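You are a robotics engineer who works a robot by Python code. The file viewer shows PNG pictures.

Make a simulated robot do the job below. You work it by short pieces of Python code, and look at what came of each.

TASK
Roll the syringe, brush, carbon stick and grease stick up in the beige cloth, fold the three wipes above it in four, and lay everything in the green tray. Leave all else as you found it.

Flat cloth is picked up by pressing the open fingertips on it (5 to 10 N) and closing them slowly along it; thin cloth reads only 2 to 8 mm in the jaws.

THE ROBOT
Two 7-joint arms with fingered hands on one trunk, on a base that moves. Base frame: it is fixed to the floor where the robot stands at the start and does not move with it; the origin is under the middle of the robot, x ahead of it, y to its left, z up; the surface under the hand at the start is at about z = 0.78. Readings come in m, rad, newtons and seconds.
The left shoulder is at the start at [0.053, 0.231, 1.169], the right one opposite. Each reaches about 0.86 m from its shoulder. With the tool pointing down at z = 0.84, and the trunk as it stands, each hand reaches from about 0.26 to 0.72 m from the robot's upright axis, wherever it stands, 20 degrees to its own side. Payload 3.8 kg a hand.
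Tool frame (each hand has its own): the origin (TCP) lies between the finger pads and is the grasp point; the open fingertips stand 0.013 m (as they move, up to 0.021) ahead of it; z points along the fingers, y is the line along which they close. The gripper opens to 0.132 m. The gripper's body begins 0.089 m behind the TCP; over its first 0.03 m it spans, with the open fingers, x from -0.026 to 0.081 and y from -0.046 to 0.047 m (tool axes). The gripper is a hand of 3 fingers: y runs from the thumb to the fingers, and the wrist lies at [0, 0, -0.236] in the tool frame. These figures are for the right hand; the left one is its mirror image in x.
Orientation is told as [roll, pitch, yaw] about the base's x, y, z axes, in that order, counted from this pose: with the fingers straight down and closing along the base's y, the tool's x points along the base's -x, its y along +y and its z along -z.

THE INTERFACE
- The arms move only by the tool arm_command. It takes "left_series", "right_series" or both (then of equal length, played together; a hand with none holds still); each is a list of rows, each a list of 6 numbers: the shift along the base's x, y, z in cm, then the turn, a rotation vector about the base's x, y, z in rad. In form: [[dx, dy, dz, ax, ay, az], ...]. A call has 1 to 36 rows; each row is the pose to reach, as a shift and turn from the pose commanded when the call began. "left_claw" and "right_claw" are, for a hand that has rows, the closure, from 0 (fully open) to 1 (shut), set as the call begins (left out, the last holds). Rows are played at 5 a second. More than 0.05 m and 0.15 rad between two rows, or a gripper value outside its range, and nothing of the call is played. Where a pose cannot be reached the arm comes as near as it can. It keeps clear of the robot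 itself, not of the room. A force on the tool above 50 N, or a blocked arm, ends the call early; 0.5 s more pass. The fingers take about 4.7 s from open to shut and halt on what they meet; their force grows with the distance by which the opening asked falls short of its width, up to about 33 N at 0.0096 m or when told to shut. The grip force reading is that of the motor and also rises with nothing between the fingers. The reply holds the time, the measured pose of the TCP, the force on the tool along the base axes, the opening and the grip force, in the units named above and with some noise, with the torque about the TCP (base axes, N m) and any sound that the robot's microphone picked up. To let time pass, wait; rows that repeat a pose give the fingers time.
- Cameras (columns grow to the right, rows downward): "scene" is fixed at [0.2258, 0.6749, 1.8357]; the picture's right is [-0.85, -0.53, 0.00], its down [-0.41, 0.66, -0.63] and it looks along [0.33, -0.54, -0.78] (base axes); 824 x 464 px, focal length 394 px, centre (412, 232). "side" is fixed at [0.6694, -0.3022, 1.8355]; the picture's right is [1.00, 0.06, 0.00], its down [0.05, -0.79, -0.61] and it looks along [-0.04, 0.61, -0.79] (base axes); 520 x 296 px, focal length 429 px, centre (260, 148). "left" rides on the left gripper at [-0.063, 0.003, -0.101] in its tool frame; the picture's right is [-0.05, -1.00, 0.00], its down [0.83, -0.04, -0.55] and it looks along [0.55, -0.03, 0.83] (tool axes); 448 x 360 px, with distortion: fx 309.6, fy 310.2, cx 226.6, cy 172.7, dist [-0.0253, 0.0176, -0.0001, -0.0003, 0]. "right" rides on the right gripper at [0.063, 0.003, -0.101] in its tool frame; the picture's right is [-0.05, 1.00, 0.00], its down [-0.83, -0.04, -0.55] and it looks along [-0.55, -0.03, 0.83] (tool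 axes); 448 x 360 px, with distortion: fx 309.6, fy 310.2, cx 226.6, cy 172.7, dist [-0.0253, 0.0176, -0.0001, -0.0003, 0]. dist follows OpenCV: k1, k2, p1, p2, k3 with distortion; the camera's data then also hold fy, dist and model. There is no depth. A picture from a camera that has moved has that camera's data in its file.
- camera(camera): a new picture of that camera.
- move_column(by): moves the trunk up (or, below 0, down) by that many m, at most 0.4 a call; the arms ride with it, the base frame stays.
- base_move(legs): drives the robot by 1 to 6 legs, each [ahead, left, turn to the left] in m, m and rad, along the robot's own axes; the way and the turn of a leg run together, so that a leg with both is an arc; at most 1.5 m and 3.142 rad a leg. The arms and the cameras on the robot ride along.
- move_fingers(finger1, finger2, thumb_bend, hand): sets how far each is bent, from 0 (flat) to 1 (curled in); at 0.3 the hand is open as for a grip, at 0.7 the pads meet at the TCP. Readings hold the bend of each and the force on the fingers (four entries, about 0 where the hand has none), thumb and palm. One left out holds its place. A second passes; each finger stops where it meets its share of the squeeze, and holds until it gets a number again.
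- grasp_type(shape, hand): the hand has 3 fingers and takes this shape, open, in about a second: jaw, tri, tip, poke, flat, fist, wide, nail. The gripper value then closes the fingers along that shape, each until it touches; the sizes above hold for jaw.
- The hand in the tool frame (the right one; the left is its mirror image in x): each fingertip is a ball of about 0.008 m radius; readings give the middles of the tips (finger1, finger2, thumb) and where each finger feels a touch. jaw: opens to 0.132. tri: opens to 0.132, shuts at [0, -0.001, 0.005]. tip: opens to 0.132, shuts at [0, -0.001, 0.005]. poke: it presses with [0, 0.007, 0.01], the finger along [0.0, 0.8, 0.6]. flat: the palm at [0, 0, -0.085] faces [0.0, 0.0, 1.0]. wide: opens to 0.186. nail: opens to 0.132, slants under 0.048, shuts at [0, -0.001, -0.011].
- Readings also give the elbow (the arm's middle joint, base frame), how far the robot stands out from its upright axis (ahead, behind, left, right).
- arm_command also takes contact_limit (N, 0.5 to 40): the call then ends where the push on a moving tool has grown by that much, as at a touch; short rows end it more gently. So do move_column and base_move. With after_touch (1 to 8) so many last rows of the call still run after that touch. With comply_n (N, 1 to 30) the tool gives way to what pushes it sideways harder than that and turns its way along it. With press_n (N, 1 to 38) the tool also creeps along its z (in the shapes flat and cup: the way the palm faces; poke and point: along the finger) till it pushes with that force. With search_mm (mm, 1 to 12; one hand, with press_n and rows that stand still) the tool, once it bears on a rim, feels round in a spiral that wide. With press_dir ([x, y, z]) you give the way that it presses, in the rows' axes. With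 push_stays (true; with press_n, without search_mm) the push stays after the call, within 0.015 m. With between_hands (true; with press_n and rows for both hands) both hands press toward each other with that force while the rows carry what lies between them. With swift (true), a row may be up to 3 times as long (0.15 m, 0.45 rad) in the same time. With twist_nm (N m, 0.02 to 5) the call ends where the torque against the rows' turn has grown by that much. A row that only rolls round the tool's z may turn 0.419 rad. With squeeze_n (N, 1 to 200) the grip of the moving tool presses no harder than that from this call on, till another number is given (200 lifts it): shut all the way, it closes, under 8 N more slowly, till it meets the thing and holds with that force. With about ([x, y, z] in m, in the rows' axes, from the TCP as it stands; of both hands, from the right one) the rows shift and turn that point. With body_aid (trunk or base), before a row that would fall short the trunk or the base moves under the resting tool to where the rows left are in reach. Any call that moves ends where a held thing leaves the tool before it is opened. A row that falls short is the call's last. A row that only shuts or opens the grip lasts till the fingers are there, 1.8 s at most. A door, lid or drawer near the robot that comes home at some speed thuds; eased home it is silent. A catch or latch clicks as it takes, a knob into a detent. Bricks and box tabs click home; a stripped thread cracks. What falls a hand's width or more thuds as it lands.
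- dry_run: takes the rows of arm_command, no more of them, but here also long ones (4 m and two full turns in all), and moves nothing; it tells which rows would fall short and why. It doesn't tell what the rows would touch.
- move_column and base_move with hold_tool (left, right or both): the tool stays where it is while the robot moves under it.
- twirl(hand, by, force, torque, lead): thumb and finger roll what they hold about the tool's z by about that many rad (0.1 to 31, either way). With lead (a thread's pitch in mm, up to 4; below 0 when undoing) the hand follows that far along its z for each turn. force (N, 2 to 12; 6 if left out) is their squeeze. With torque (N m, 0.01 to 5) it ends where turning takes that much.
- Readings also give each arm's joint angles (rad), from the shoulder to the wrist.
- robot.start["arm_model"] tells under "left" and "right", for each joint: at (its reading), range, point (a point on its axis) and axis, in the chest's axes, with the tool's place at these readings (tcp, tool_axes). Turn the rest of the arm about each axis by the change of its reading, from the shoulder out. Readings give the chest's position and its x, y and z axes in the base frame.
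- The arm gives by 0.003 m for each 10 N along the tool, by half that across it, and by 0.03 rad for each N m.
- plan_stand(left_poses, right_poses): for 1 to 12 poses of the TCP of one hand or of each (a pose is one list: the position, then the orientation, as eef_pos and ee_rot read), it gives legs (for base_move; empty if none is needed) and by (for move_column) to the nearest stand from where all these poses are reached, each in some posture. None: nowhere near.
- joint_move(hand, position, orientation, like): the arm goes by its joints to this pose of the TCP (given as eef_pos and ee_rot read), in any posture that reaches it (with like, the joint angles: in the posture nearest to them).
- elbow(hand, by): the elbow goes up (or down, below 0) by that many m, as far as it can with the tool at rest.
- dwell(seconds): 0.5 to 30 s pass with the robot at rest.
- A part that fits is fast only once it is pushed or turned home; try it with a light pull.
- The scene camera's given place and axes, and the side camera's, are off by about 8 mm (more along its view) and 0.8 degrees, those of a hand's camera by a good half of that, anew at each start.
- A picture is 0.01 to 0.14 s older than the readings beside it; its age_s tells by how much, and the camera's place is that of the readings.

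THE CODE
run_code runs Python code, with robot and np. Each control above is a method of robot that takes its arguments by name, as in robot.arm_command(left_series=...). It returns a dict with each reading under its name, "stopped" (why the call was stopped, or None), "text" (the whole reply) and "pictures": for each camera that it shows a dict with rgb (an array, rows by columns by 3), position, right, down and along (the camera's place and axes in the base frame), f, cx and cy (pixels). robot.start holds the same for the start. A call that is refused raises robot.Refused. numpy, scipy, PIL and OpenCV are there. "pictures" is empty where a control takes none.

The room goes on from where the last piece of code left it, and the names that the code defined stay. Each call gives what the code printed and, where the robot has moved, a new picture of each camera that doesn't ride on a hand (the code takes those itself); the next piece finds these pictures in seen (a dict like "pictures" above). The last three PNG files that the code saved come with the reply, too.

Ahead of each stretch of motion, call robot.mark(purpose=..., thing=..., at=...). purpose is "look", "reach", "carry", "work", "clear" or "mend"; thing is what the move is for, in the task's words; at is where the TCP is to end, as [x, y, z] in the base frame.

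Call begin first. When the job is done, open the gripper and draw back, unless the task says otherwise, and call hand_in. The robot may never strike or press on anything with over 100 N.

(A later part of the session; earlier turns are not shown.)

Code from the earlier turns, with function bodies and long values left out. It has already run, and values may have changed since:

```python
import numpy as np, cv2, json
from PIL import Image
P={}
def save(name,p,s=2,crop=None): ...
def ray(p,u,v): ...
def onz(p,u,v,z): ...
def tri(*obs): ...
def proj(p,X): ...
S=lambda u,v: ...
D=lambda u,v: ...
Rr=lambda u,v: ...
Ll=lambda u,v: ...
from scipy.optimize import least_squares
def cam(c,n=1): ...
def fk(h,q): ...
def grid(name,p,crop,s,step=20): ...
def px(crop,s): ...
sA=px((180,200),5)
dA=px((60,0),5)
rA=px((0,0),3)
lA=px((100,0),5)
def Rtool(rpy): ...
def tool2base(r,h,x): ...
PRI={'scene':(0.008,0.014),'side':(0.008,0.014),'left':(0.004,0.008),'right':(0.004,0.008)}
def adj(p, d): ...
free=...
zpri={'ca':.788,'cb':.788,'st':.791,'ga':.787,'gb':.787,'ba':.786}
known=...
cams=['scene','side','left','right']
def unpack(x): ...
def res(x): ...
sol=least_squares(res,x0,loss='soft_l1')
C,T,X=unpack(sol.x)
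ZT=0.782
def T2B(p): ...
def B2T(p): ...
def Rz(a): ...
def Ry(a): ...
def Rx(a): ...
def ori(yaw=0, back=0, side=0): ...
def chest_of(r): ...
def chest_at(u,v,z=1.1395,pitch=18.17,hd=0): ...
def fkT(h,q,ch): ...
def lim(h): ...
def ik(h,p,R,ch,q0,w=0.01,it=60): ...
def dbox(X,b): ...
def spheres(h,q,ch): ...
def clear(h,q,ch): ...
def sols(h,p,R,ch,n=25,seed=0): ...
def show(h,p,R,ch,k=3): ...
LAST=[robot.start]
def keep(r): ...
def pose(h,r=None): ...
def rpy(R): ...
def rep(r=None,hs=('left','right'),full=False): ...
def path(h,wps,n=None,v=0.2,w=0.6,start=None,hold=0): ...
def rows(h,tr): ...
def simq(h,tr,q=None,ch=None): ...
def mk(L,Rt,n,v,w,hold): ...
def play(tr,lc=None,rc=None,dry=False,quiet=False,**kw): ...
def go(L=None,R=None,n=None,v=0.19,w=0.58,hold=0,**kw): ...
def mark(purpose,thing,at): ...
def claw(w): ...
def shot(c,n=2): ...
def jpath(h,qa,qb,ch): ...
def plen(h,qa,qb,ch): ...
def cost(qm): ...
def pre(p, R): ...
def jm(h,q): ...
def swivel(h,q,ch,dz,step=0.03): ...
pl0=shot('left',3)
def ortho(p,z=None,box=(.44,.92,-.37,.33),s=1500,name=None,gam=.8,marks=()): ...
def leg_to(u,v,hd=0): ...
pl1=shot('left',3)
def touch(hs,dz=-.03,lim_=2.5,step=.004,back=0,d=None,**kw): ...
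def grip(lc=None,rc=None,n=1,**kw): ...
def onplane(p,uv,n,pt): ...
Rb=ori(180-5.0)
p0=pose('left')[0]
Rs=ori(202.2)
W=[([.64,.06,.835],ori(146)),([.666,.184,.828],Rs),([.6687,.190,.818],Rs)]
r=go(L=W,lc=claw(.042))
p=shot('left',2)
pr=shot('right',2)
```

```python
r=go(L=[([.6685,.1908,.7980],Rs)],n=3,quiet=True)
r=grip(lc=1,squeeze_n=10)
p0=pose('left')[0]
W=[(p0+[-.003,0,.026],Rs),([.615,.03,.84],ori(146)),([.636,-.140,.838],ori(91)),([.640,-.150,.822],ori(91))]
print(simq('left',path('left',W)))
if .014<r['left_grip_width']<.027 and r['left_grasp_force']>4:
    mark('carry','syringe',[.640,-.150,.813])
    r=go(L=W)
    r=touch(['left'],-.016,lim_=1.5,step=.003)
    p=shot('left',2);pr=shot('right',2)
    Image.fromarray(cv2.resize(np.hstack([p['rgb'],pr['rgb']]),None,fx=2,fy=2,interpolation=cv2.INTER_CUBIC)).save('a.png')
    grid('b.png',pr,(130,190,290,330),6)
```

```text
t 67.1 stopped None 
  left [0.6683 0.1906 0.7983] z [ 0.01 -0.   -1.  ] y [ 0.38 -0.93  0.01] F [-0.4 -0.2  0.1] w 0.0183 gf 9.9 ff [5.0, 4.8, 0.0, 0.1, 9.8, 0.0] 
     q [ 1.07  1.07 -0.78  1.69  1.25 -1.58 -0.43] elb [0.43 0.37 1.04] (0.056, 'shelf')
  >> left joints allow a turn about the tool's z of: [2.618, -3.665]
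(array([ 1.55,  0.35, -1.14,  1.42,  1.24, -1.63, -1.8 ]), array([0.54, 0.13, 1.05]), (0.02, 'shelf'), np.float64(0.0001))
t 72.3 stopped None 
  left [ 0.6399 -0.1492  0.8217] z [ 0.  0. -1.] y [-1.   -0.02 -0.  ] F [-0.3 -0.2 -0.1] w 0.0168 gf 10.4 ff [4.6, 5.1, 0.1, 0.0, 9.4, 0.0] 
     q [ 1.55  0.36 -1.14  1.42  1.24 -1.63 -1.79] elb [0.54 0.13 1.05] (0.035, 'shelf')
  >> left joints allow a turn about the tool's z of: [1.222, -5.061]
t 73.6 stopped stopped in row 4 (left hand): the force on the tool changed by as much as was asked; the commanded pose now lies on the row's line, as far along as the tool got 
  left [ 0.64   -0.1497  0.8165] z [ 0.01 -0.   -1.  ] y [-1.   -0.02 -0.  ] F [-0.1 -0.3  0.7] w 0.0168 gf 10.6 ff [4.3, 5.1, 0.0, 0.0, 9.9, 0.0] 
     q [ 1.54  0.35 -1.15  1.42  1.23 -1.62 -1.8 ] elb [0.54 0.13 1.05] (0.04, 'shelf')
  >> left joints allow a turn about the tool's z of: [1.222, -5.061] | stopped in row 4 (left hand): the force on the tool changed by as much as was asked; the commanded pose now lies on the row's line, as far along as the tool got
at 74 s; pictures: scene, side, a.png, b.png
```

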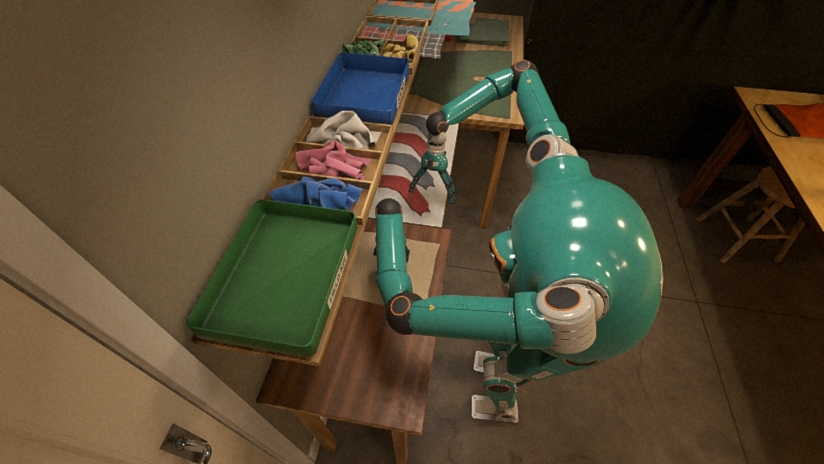

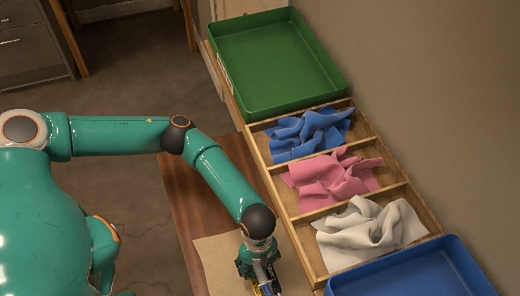

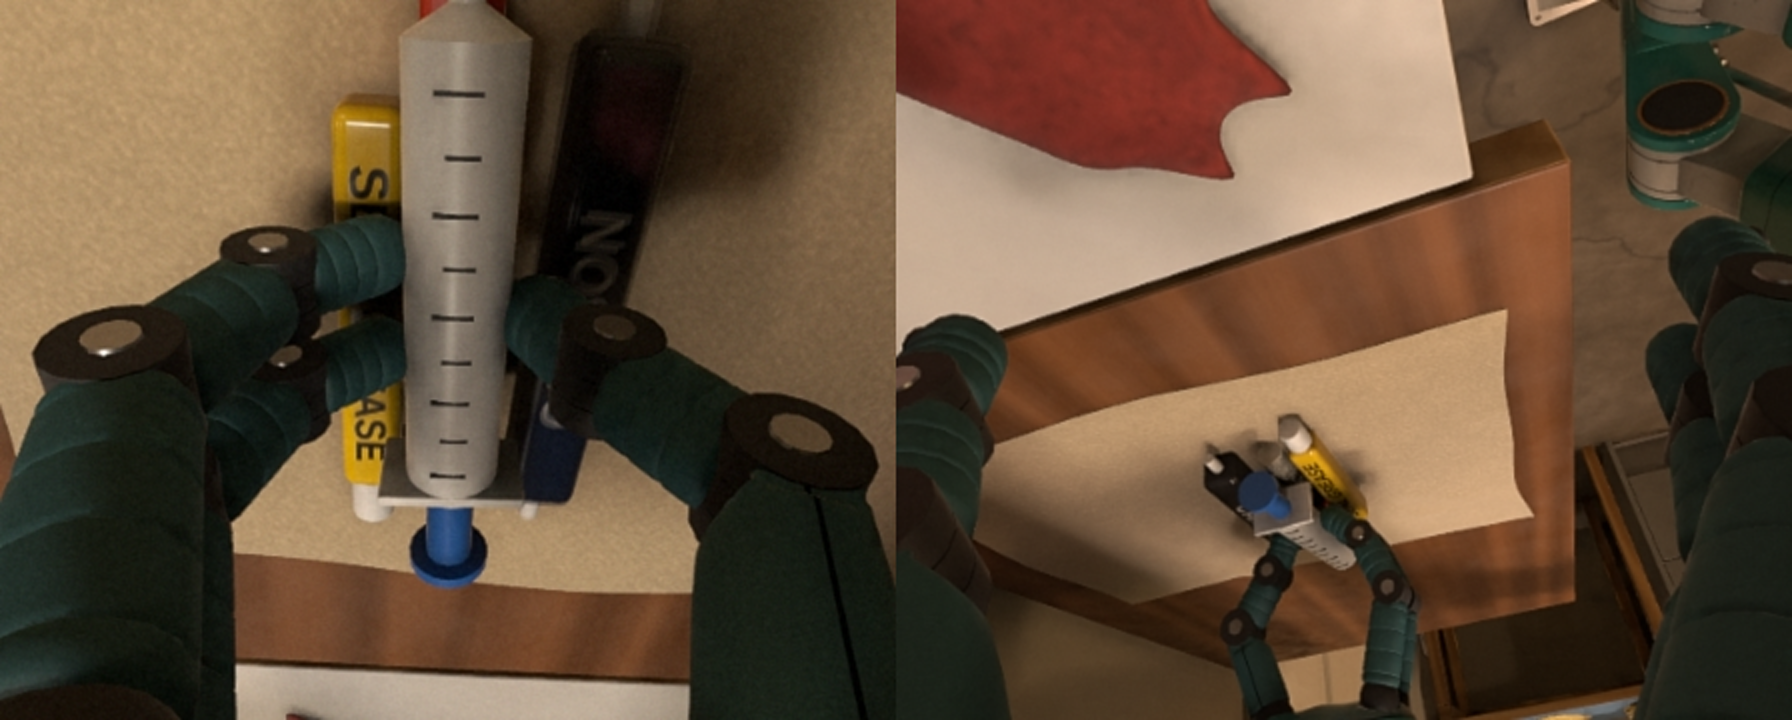

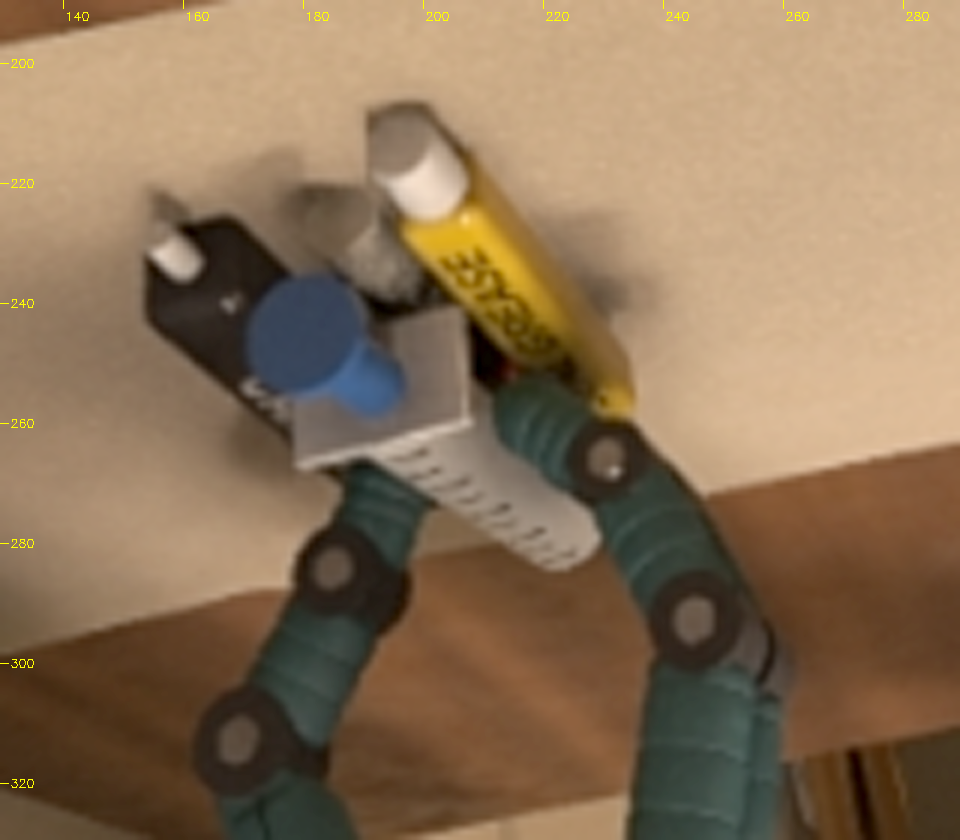

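```python
p0=pose('left')[0]
mark('clear','syringe',[.55,-.04,.85])
r=go(L=[(p0+[0,0,.001],None)],n=2,lc=claw(.032),quiet=True)
r=go(L=[(p0+[-.004,0,.022],ori(90)),([.60,-.12,.85],ori(90)),([.545,-.045,.85],ori(90))])
mark('reach','beige cloth',[.53,-.235,.80])
r=keep(robot.grasp_type(shape='tip',hand='right'));print(r['right_fingertips'],r['right_bend'],r['right_grip_width'])
p=shot('left',2);pr=shot('right',2)
Image.fromarray(cv2.resize(np.hstack([p['rgb'],pr['rgb']]),None,fx=2,fy=2,interpolation=cv2.INTER_CUBIC)).save('a.png')
ortho(p,ZT+.002,box=(.46,.72,-.32,.04),s=3000,name='b.png');
```

```text
t 77.6 stopped None 
  left [ 0.5446 -0.0447  0.8507] z [-0.  0. -1.] y [-1.    0.01  0.  ] F [-0.3 -0.4  0.2] w 0.0307 gf 0.2 ff [0.1, 0.0, 0.0, 0.1, 0.0, 0.0] 
     q [ 1.41  0.7  -1.08  2.06  1.31 -1.74 -1.57] elb [0.52 0.25 1.05] (0.08, 'shelf')
  >> left joints allow a turn about the tool's z of: [1.396, -4.538]
[[0.0118, 0.0741, 0.0047], [-0.0122, 0.074, 0.0048], [-0.0002, -0.0748, 0.0038]] [0.3, 0.3, 0.3] 0.1319
at 78 s; pictures: scene, side, a.png, b.png
```

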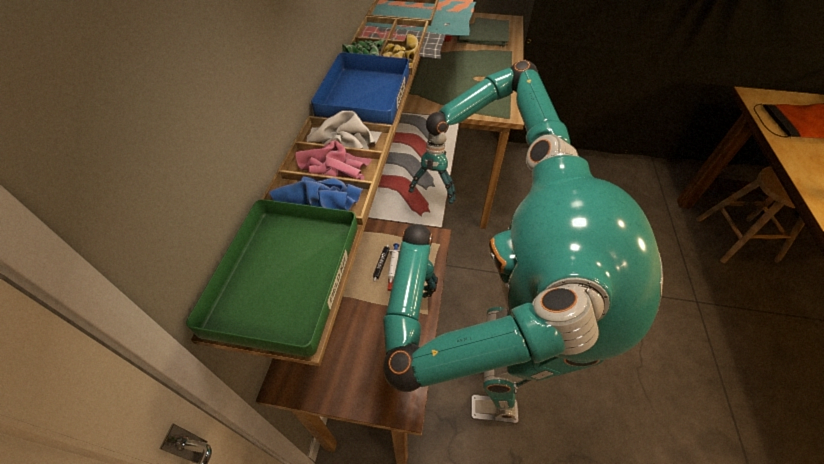

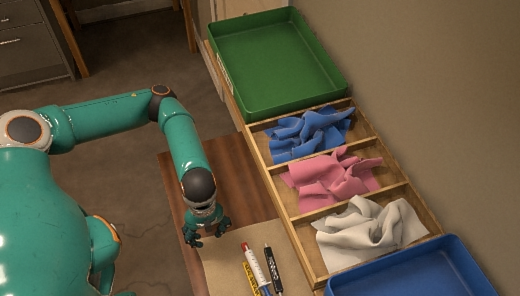

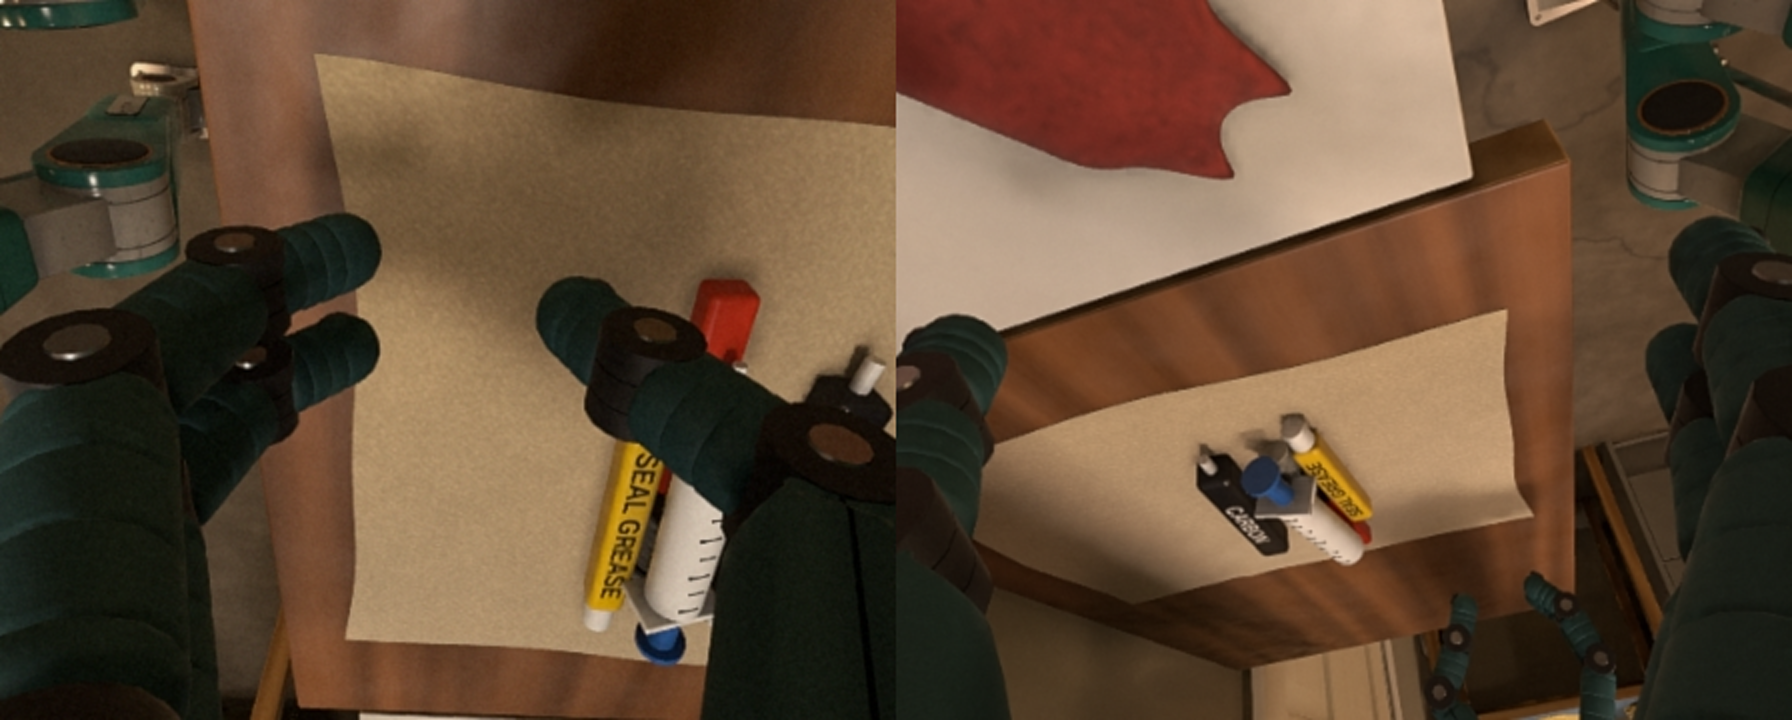

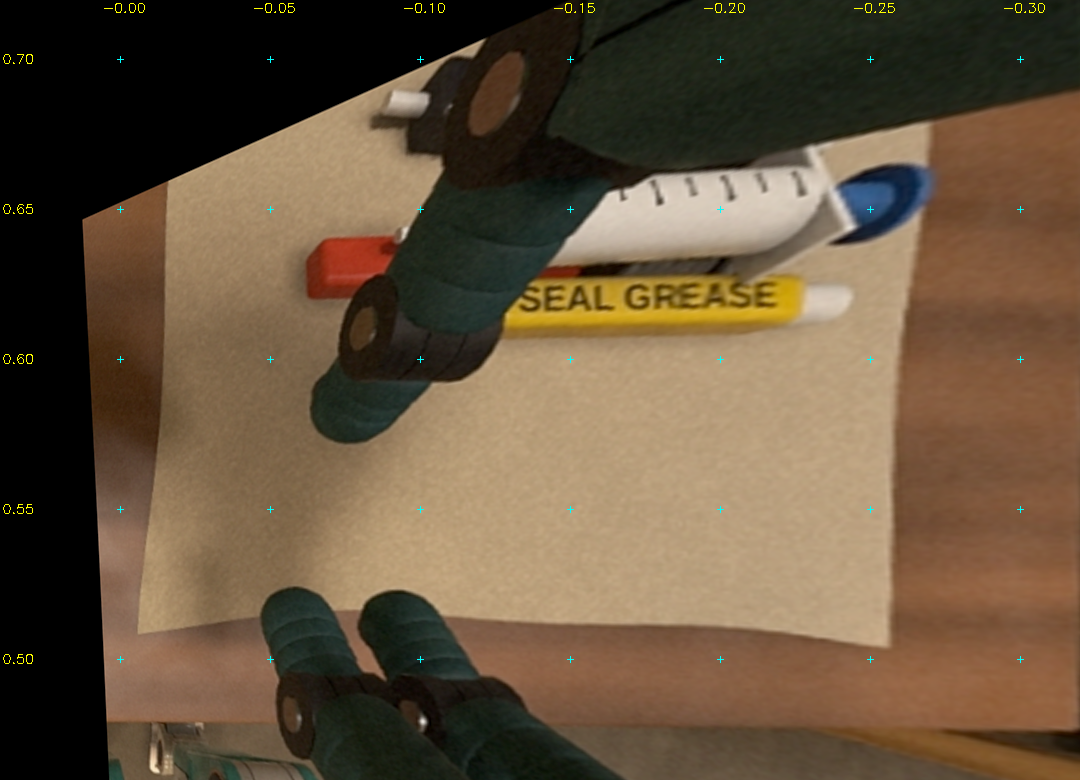

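```python
def overlay(p,r=None,s=3,pts=(),tips=True):
    r=r or LAST[0];im=cv2.resize(p['rgb'],None,fx=s,fy=s,interpolation=cv2.INTER_CUBIC);im=(255*(im/255.)**.75).astype(np.uint8).copy()
    def line(a,b,col):
        X=np.linspace(a,b,60);ok=(X-p['position'])@p['along']>.03;uv=(proj(p,X[ok])+.5)*s
        for q in uv:
            if abs(q).max()<5000:cv2.circle(im,(int(q[0]),int(q[1])),1,col,-1)
    cs=[[T[1],T[3],ZT],[T[2],T[3],ZT],[T[2],T[4],ZT],[T[1],T[4],ZT]]
    for i in range(4):line(cs[i],cs[(i+1)%4],(0,255,255))
    if tips:
      for h in('left','right'):
        pp,R=pose(h,r)
        for t in r[h+'_fingertips']:
            X=pp+R@t;d=(X-p['position'])@p['along']
            if d>.03:
                q=(proj(p,X)[0]+.5)*s
                if abs(q).max()<5000:cv2.circle(im,(int(q[0]),int(q[1])),int(.008/d*p['f']*s),(255,255,0),1)
    for X in pts:
        q=(proj(p,np.array(X,float))[0]+.5)*s;cv2.drawMarker(im,(int(q[0]),int(q[1])),(255,0,0),1,10,1)
    return im
Image.fromarray(overlay(p)).save('a.png');Image.fromarray(overlay(pr)).save('b.png');Image.fromarray(overlay(pl0,tips=False)).save('c.png')
```

```text
at 78 s; pictures: a.png, b.png, c.png
```

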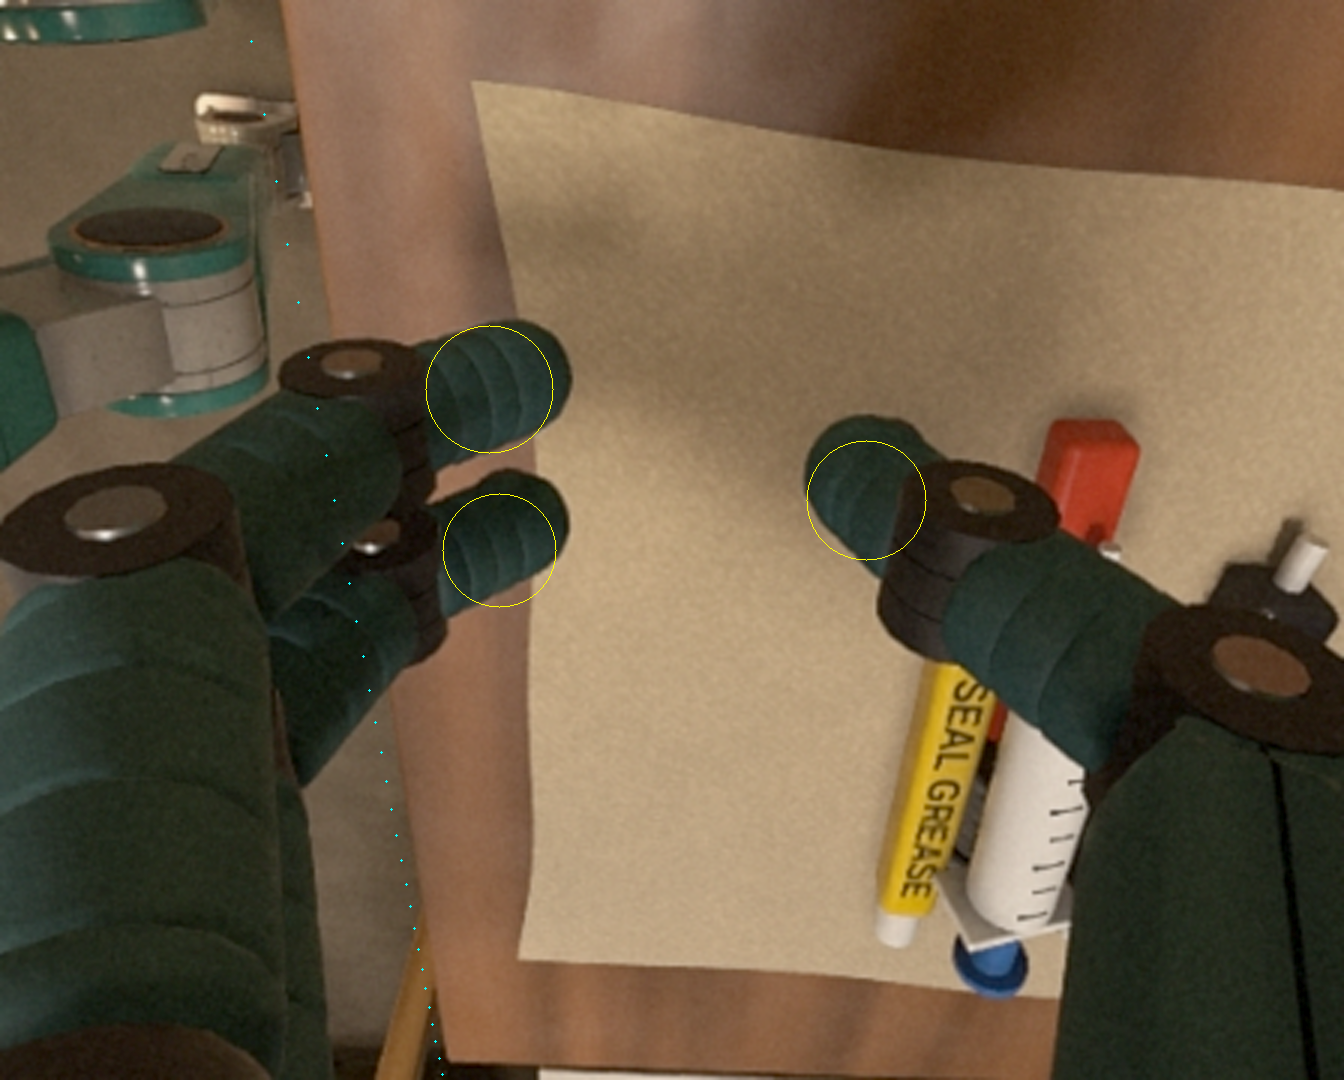

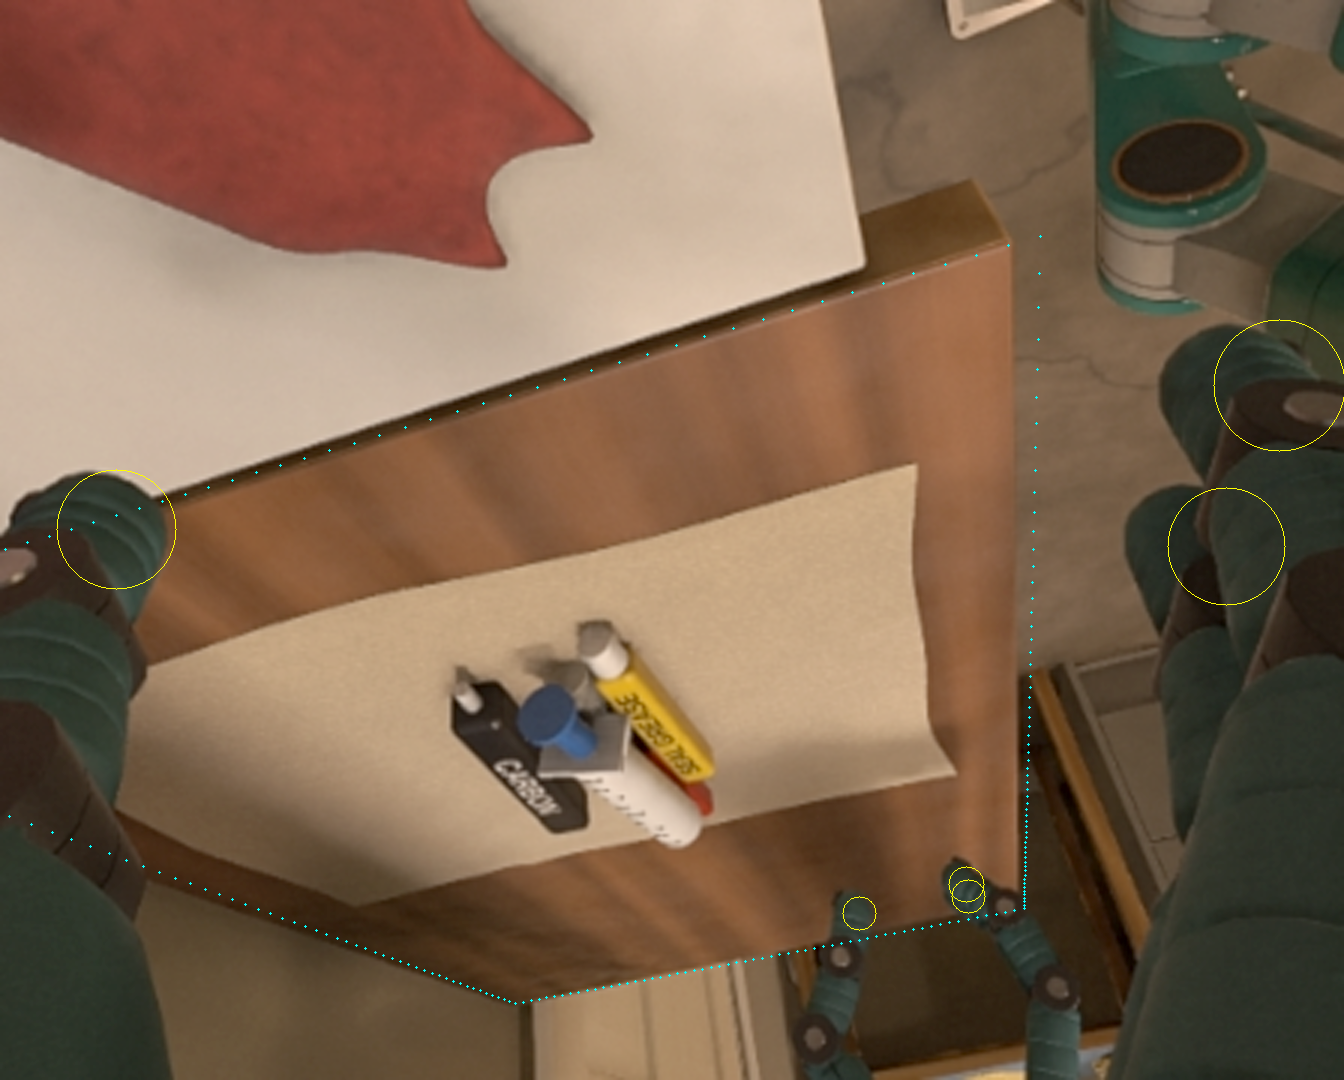

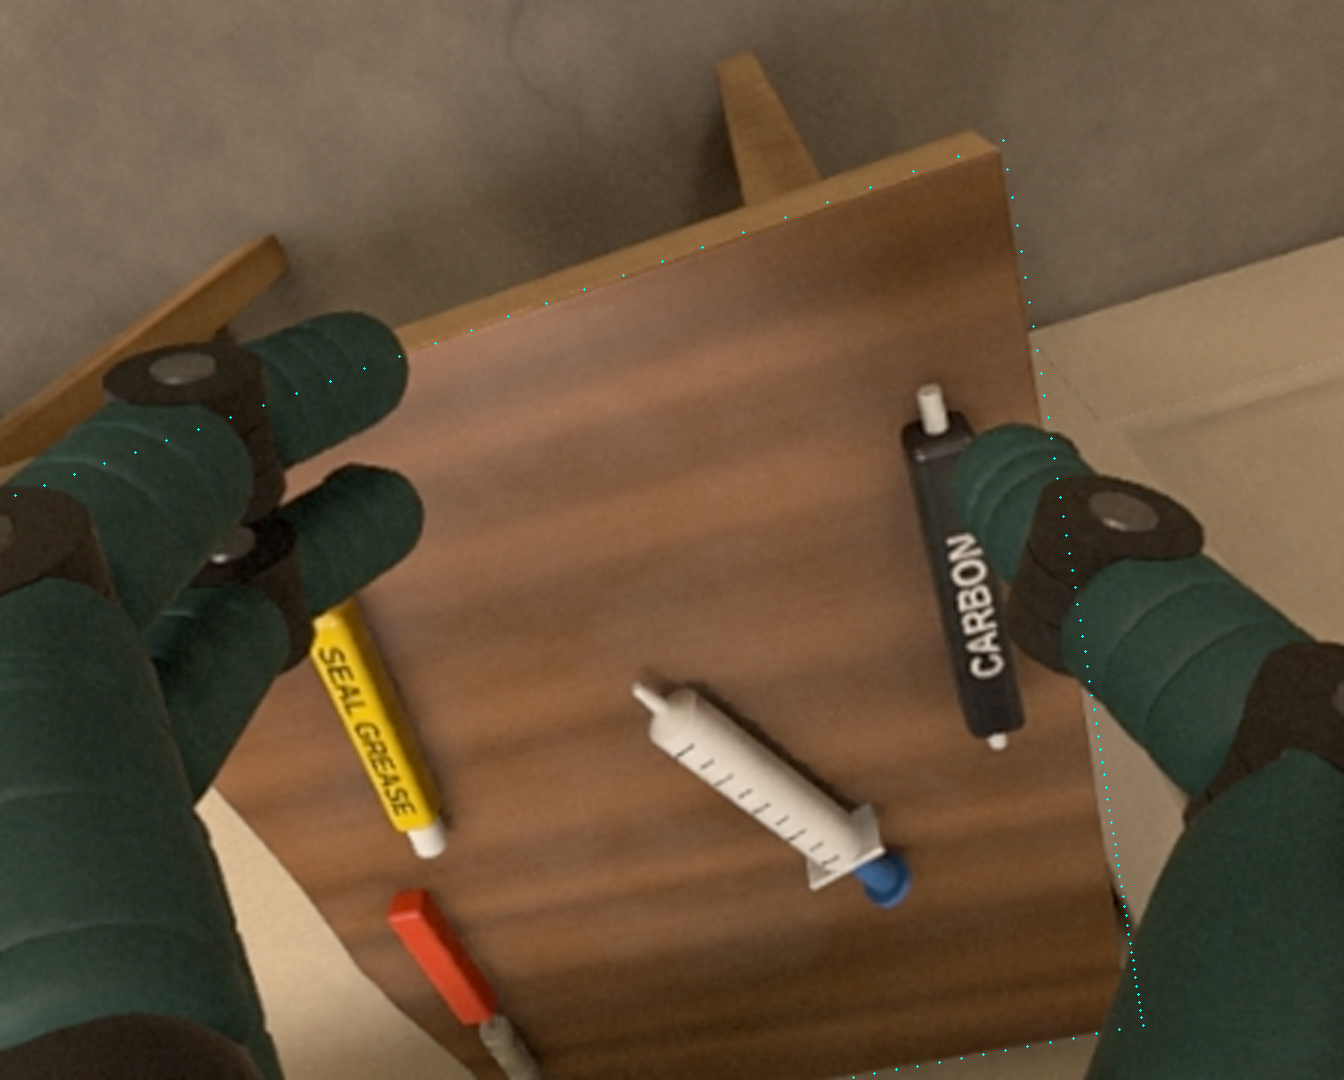

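```python
def rawview(p):
    q=dict(p);q.update(p['raw']);return q
V={c:(c,P[c]) for c in cams}
V.update(A=('left',rawview(p)),B=('right',rawview(pr)),C=('left',rawview(pl0)),D=('left',rawview(pl1)))
rNow=LAST[0];g3=px((0,0),3);g2=px((0,0),2)
ev=['left','right','A','B','C','D']
free2={k:list(v) for k,v in free.items()}
free2['ca']+=[('C',g3(930,388)),('D',g2(404,202))];free2['cb']+=[('C',g3(998,744)),('D',g2(389,470))];free2['st']+=[('C',g3(637,688))]
free2['cFL']=[('scene',sA(1240,574)),('A',g3(471,81)),('B',g3(957,774))]
free2['cFR']=[('right',rA(439,348)),('A',g3(519,960)),('B',g3(917,464))]
zp2=dict(zpri,cFL=.7815,cFR=.7815,ca=.789,cb=.789)
names2=list(free2)
tipobs=[('A','left',0,g3(508,383)),('A','left',1,g3(512,525)),('A','left',2,g3(864,474)),('B','right',0,g3(1228,390)),('B','right',1,g3(1184,545)),('B','right',2,g3(103,531))]
def un2(x):
    Cc={}
    for k,(c,pp) in V.items():
        d=x[6*cams.index(c):6*cams.index(c)+6].copy()
        if k in ev:d+=x[30+6*ev.index(k):36+6*ev.index(k)]
        Cc[k]=adj(pp,d)
    return Cc,x[24:30],x[66:].reshape(-1,3)
def res2(x):
    C,T,X=un2(x);th,u0,u1,v0,v1,z=T;r=[]
    W=lambda u,v:np.array([u*np.cos(th)-v*np.sin(th),u*np.sin(th)+v*np.cos(th),z])
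    for c,uv,Y in [('scene',sA(1207,1160),W(u0,v1)),('scene',sA(381,1003),W(u1,v1)),('side',dA(483,773),W(u0,v1)),('left',lA(279,156),W(u0,v1)),('right',rA(231,360),W(u0,v0)),('right',rA(733,970),W(u1,v0)),
        ('A',g3(448,1061),W(u0,v0)),('B',g3(1012,245),W(u0,v0)),('B',g3(1019,908),W(u0,v1)),('B',g3(520,1003),W(u1,v1)),('C',g3(1000,153),W(u0,v1)),('D',g2(496,55),W(u0,v1)),('D',g2(430,687),W(u1,v1))]:
        r+=list((proj(C[c],Y)[0]-uv)/0.7)
    def onl(c,uv,ax,val):
        Y=onz(C[c],*uv,z);w=[Y[0]*np.cos(th)+Y[1]*np.sin(th),-Y[0]*np.sin(th)+Y[1]*np.cos(th)];r.append((w[ax]-val)/0.0015)
    onl('right',rA(900,0),0,u0);onl('left',lA(675,0),0,u0);onl('side',dA(637,1290),0,u0);onl('side',dA(905,657),1,v1);onl('scene',sA(1303,520),0,u0);onl('A',g3(283,0),0,u0);onl('B',g3(165,503),1,v0);onl('C',g3(410,350),0,u0);onl('C',g3(1108,900),1,v1);onl('D',g2(0,17),0,u0)
    r.append((z-.7825)/0.0015)
    for i,n in enumerate(names2):
        for c,uv in free2[n]: r+=list((proj(C[c],X[i])[0]-uv)/0.8)
        if n in zp2: r.append((X[i,2]-zp2[n]-(z-.78))/0.002)
    zz=[X[names2.index(n),2] for n in ['b0','b1','b2','b3','b1b','b2b']]; r+=list((np.array(zz)-np.mean(zz))/0.002)
    for c,uv,Y in known: r+=list((proj(C[c],Y)[0]-uv)/3.5)
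    for k,h,i,uv in tipobs:
        pp=adj(V[k][1],x[6*cams.index(h):6*cams.index(h)+6]);r+=list((proj(pp,tool2base(rNow,h,rNow[h+'_fingertips'][i]))[0]-uv)/2.5)
    for i,c in enumerate(cams): r+=list(x[6*i:6*i+3]/PRI[c][0])+list(x[6*i+3:6*i+6]/PRI[c][1])
    r+=list(x[30:66]/np.tile([.0025]*3+[.004]*3,6))
    return np.array(r)
x0=np.r_[sol.x[:30],np.zeros(36),np.concatenate([tri(*[(V[c][1],*uv) for c,uv in free2[n]])[0] for n in names2])]
sol2=least_squares(res2,x0,loss='soft_l1');print(sol2.cost,np.sort(np.abs(sol2.fun))[-10:])
print(sol2.x[:24].reshape(4,6),sol2.x[24:30],sol2.x[30:66].reshape(6,6),sep='\n')
C2,T2,X2=un2(sol2.x)
for n,Y in zip(names2,X2):print(n,B2T(Y))
CAL={c:sol2.x[6*i:6*i+6] for i,c in enumerate(cams)}
```

```text
21.47913331039738 [1.0071 1.0418 1.0498 1.2616 1.3194 1.4924 1.4989 1.5027 2.0827 4.1359]
[[ 0.0084  0.0023  0.0002 -0.0034 -0.0053 -0.0134]
 [ 0.0015  0.0007 -0.0026  0.0007  0.009   0.0062]
 [-0.0011  0.0015 -0.006   0.005   0.005  -0.0073]
 [ 0.005  -0.0017 -0.002   0.012  -0.0059  0.0075]]
[ 0.3987  0.4736  0.8996 -0.3402  0.3095  0.7825]
[[ 0.0004 -0.0007 -0.0002  0.0013  0.0004  0.0007]
 [-0.      0.0007  0.0018  0.0008 -0.0008  0.0005]
 [-0.0008  0.0015 -0.0016 -0.0016 -0.001   0.0003]
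 [ 0.0012  0.0015 -0.001   0.0001 -0.0005  0.0014]
 [ 0.0009 -0.0011  0.0004  0.0013  0.0016 -0.0022]
 [ 0.0004 -0.0005  0.0011  0.0007  0.0006 -0.0007]]
ca [0.5281 0.2781 0.7915]
cb [0.6732 0.2746 0.7919]
st [0.6037 0.163  0.7935]
ga [0.5393 0.0766 0.7908]
gb [0.6604 0.0553 0.7892]
ba [0.6897 0.0269 0.7894]
shelfend [0.6627 0.3107 1.1604]
b0 [ 0.6629 -0.0067  1.1853]
b1 [ 0.6678 -0.1196  1.1837]
b2 [ 0.668  -0.2307  1.1842]
b3 [ 0.6652 -0.342   1.1841]
b1b [ 0.8988 -0.1201  1.1842]
b2b [ 0.8997 -0.2323  1.1836]
bluetip [ 0.8902 -0.0404  1.1901]
pinktip [ 0.8743 -0.1763  1.1984]
cFL [ 0.5047 -0.0077  0.7825]
cFR [ 0.5021 -0.2721  0.7837]
at 78 s; pictures: none, as the robot has not moved
```

```python
mark('reach','beige cloth',[.537,-.235,.80])
WL=[([.540,-.047,.815],ori(90))];WR=[([.545,-.33,.87],ori(83,0,-9)),([.538,-.235,.815],ori(90))]
tr=mk(WL,WR,None,.19,.58,0);print([simq(h,t) for h,t in tr.items()],len(tr['left']))
r=go(L=WL,R=WR,n=18,rc=claw(.032))
print(r['right_fingertips'],r['left_fingertips'])
def both(name='a.png',s=2,n=2):
    p=shot('left',n);pr=shot('right',n)
    im=cv2.resize(np.hstack([p['rgb'],pr['rgb']]),None,fx=s,fy=s,interpolation=cv2.INTER_CUBIC)
    Image.fromarray((255*(im/255.)**.8).astype(np.uint8)[::-1,::-1]).save(name);return p,pr
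p,pr=both()
Image.fromarray(np.hstack([ortho(p,ZT+.002,box=(.46,.72,-.30,.02),s=2800),ortho(pr,ZT+.002,box=(.46,.72,-.30,.02),s=2800)])).save('b.png')
```

```text
[(array([ 1.35,  0.68, -1.13,  2.04,  1.22, -1.69, -1.57]), array([0.51, 0.25, 1.03]), (0.081, 'shelf'), np.float64(0.0001)), (array([ 1.31,  1.  , -1.15,  2.2 ,  1.28, -1.56, -1.67]), array([ 0.48, -0.53,  1.06]), (0.067, 'shelf'), np.float64(0.0001))] 7
t 82.3 stopped None 
  left [ 0.5404 -0.0466  0.8148] z [-0.  0. -1.] y [-1. -0.  0.] F [-0.5 -0.3  0.5] w 0.0307 gf 0.0 ff [0.0, 0.0, 0.1, 0.0, 0.0, 0.0] 
     q [ 1.36  0.68 -1.13  2.04  1.22 -1.69 -1.57] elb [0.51 0.25 1.03] (0.094, 'table')
  right [ 0.5382 -0.2354  0.8149] z [ 0.  0. -1.] y [-1.  0. -0.] F [ 0.1 -0.2  0.3] w 0.0316 gf 0.1 ff [0.0, 0.1, 0.1, 0.0, 0.0, 0.1] 
     q [ 1.3   1.   -1.14  2.21  1.27 -1.56 -1.67] elb [ 0.48 -0.53  1.06] (0.094, 'table')
  >> left joints allow a turn about the tool's z of: [1.396, -4.712] | right joints allow a turn about the tool's z of: [4.887, -1.396]
[[0.0123, 0.0242, 0.0045], [-0.0122, 0.0238, 0.0051], [0.0002, -0.0249, 0.0046]] [[-0.0125, 0.0243, 0.0064], [0.0118, 0.0242, 0.0058], [0.0004, -0.0251, 0.0049]]
at 82 s; pictures: scene, side, a.png, b.png
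```

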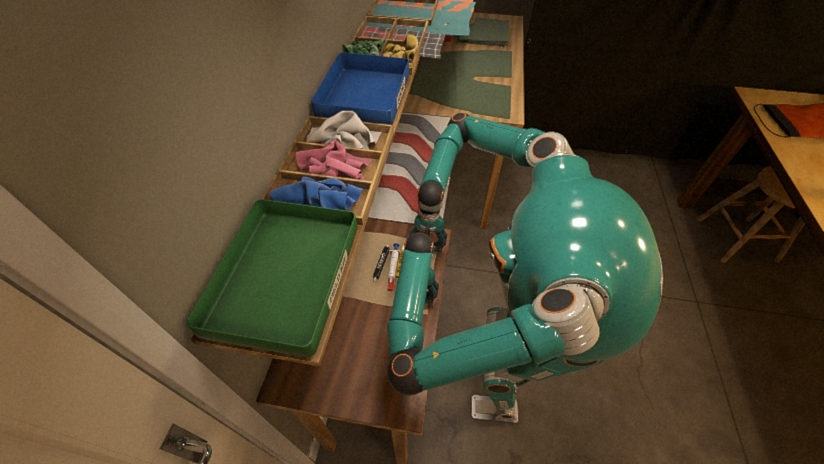

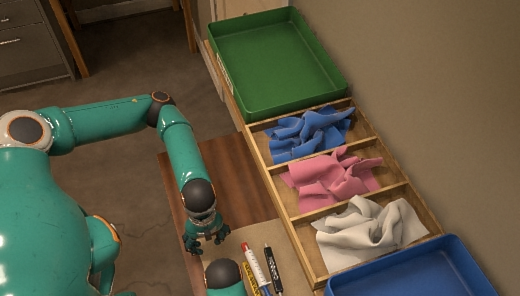

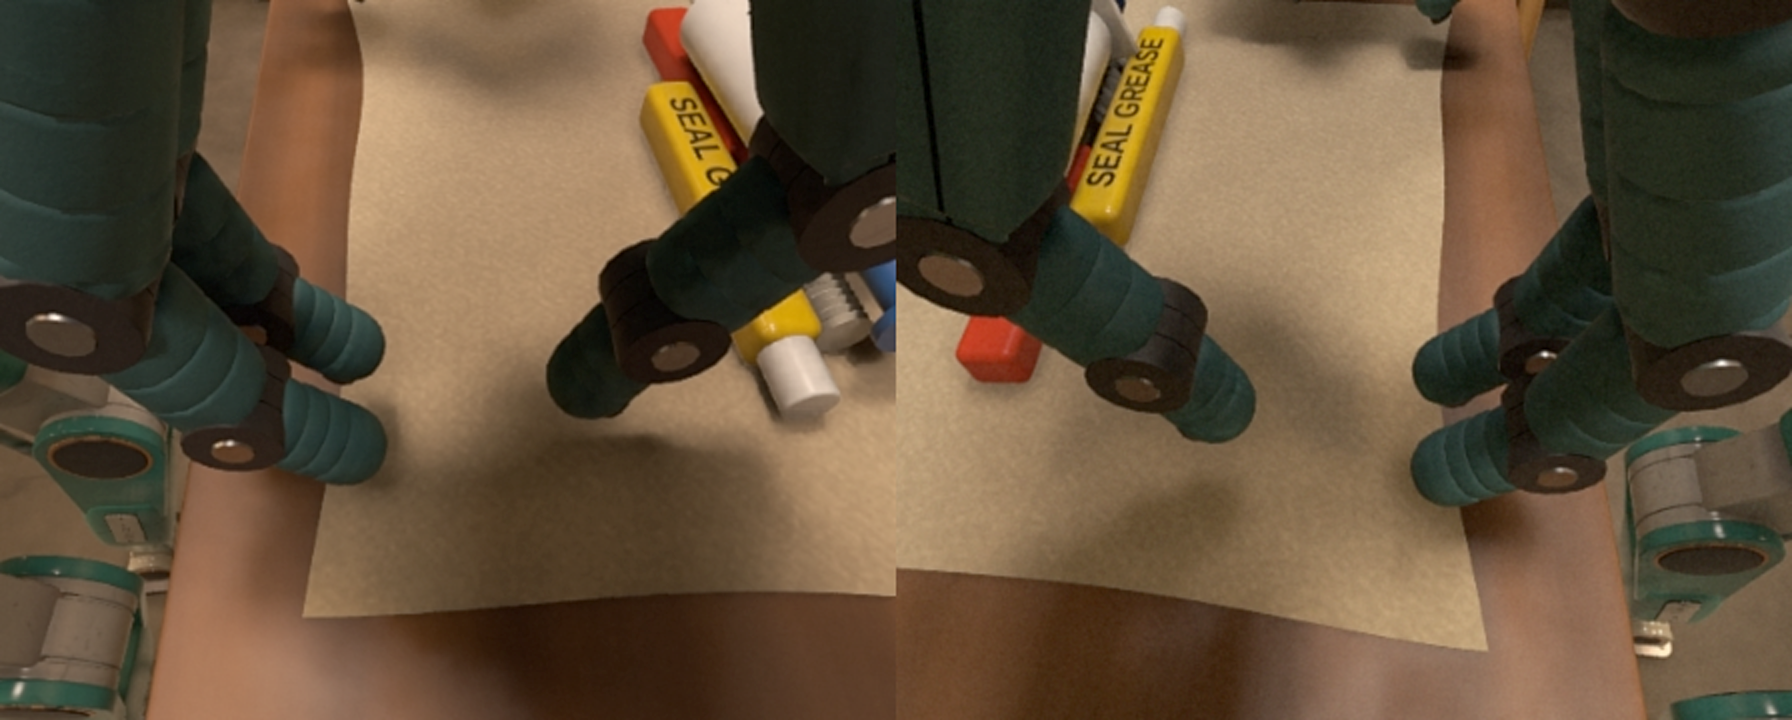

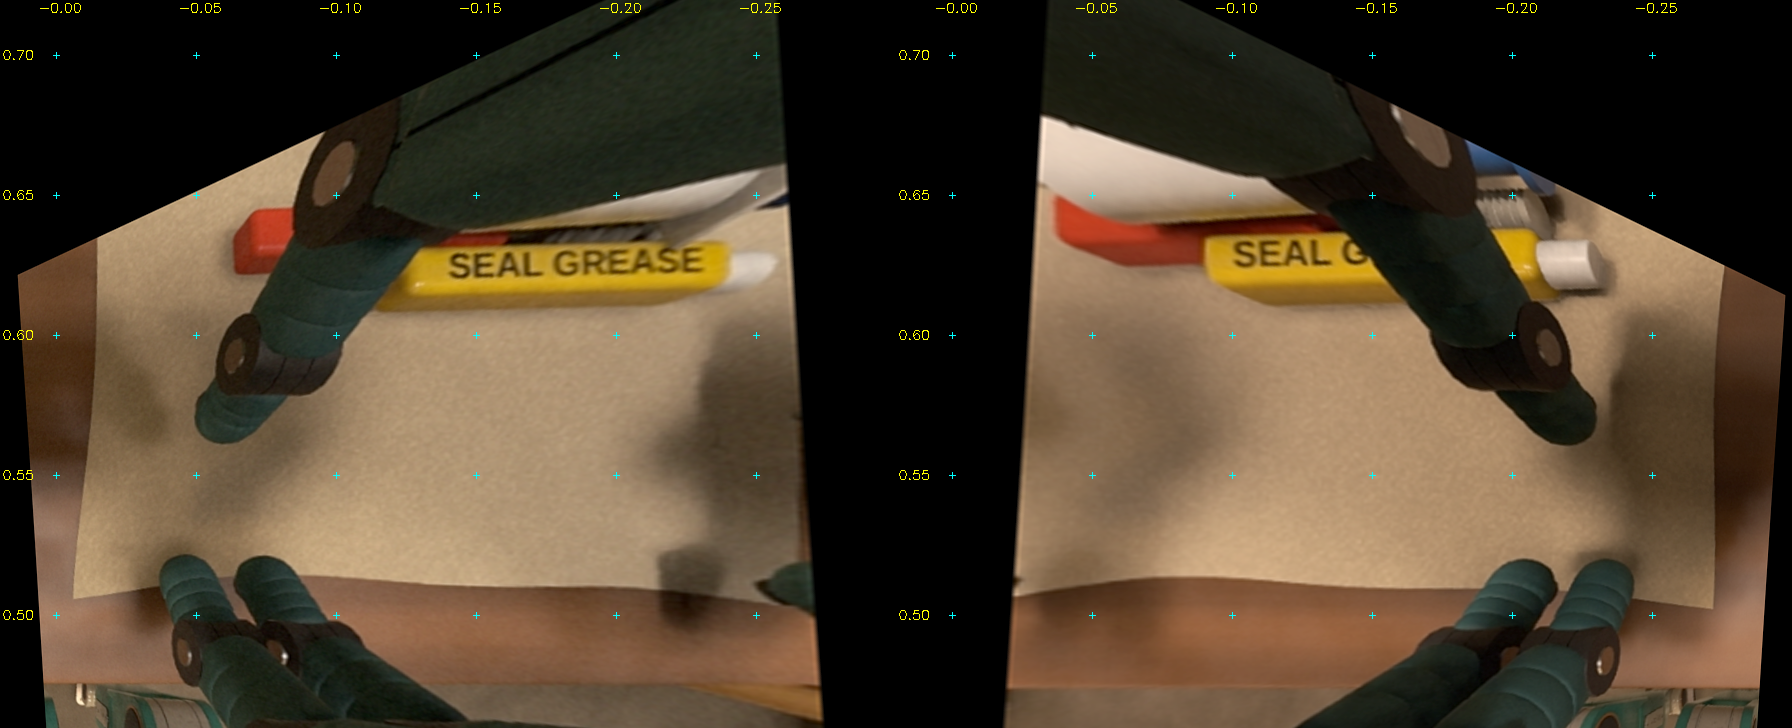

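```python
r=go(L=[([.544,-.047,.799],ori(90))],R=[([.540,-.235,.799],ori(90))],n=3,quiet=True)
Z=[[0]*6]
r=keep(robot.arm_command(left_series=Z*4,right_series=Z*4,press_n=6));rep(r)
mark('work','beige cloth',[.54,-.14,.796])
r=keep(robot.arm_command(left_series=Z*7,right_series=Z*7,press_n=6,left_claw=1,right_claw=1,squeeze_n=20));rep(r)
print(r['right_fingertips'],r['left_fingertips'])
p,pr=both()
```

```text
t 84.7 stopped None 
  left [ 0.5427 -0.0474  0.7956] z [ 0.   -0.01 -1.  ] y [-1.  0. -0.] F [-0.7  1.3  7.1] w 0.0322 gf 0.1 ff [0.0, 0.0, 0.0, 0.1, 0.0, 0.0] 
     q [ 1.33  0.67 -1.16  2.01  1.18 -1.65 -1.6 ] elb [0.51 0.25 1.02] (0.075, 'table')
  right [ 0.5406 -0.2349  0.7959] z [ 0.01 -0.   -1.  ] y [-1. -0. -0.] F [-0.1 -1.6  8.4] w 0.0328 gf 0.1 ff [0.1, 0.0, 0.1, 0.1, 0.1, 0.1] 
     q [ 1.28  0.98 -1.17  2.17  1.22 -1.54 -1.69] elb [ 0.48 -0.53  1.05] (0.076, 'table')
  >> left joints allow a turn about the tool's z of: [1.396, -4.712] | right joints allow a turn about the tool's z of: [4.887, -1.396]
t 89.5 stopped None 
  left [ 0.5435 -0.0481  0.7954] z [ 0.01 -0.01 -1.  ] y [-1.   -0.   -0.01] F [ 0.3 -1.9  4.7] w 0.0 gf 19.7 ff [0.0, 0.1, 0.0, 0.0, 0.0, 0.0] 
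     q [ 1.33  0.67 -1.16  2.02  1.17 -1.65 -1.6 ] elb [0.51 0.25 1.02] (0.075, 'table')
  right [ 0.5405 -0.2341  0.7966] z [ 0. -0. -1.] y [-1.   -0.01 -0.  ] F [0.2 0.  7.2] w 0.0 gf 20.3 ff [0.1, 0.1, 0.0, 0.1, 0.1, 0.1] 
     q [ 1.28  0.98 -1.17  2.17  1.23 -1.54 -1.69] elb [ 0.48 -0.53  1.05] (0.076, 'table')
  >> left joints allow a turn about the tool's z of: [1.396, -4.712] | right joints allow a turn about the tool's z of: [4.887, -1.396]
[[0.0119, 0.0041, 0.0063], [-0.0119, 0.0027, 0.0052], [0.0001, -0.0075, 0.0039]] [[-0.0129, 0.0032, 0.0047], [0.0127, 0.0029, 0.0048], [-0.0001, -0.0055, 0.0042]]
at 92 s; pictures: scene, side, a.png
```

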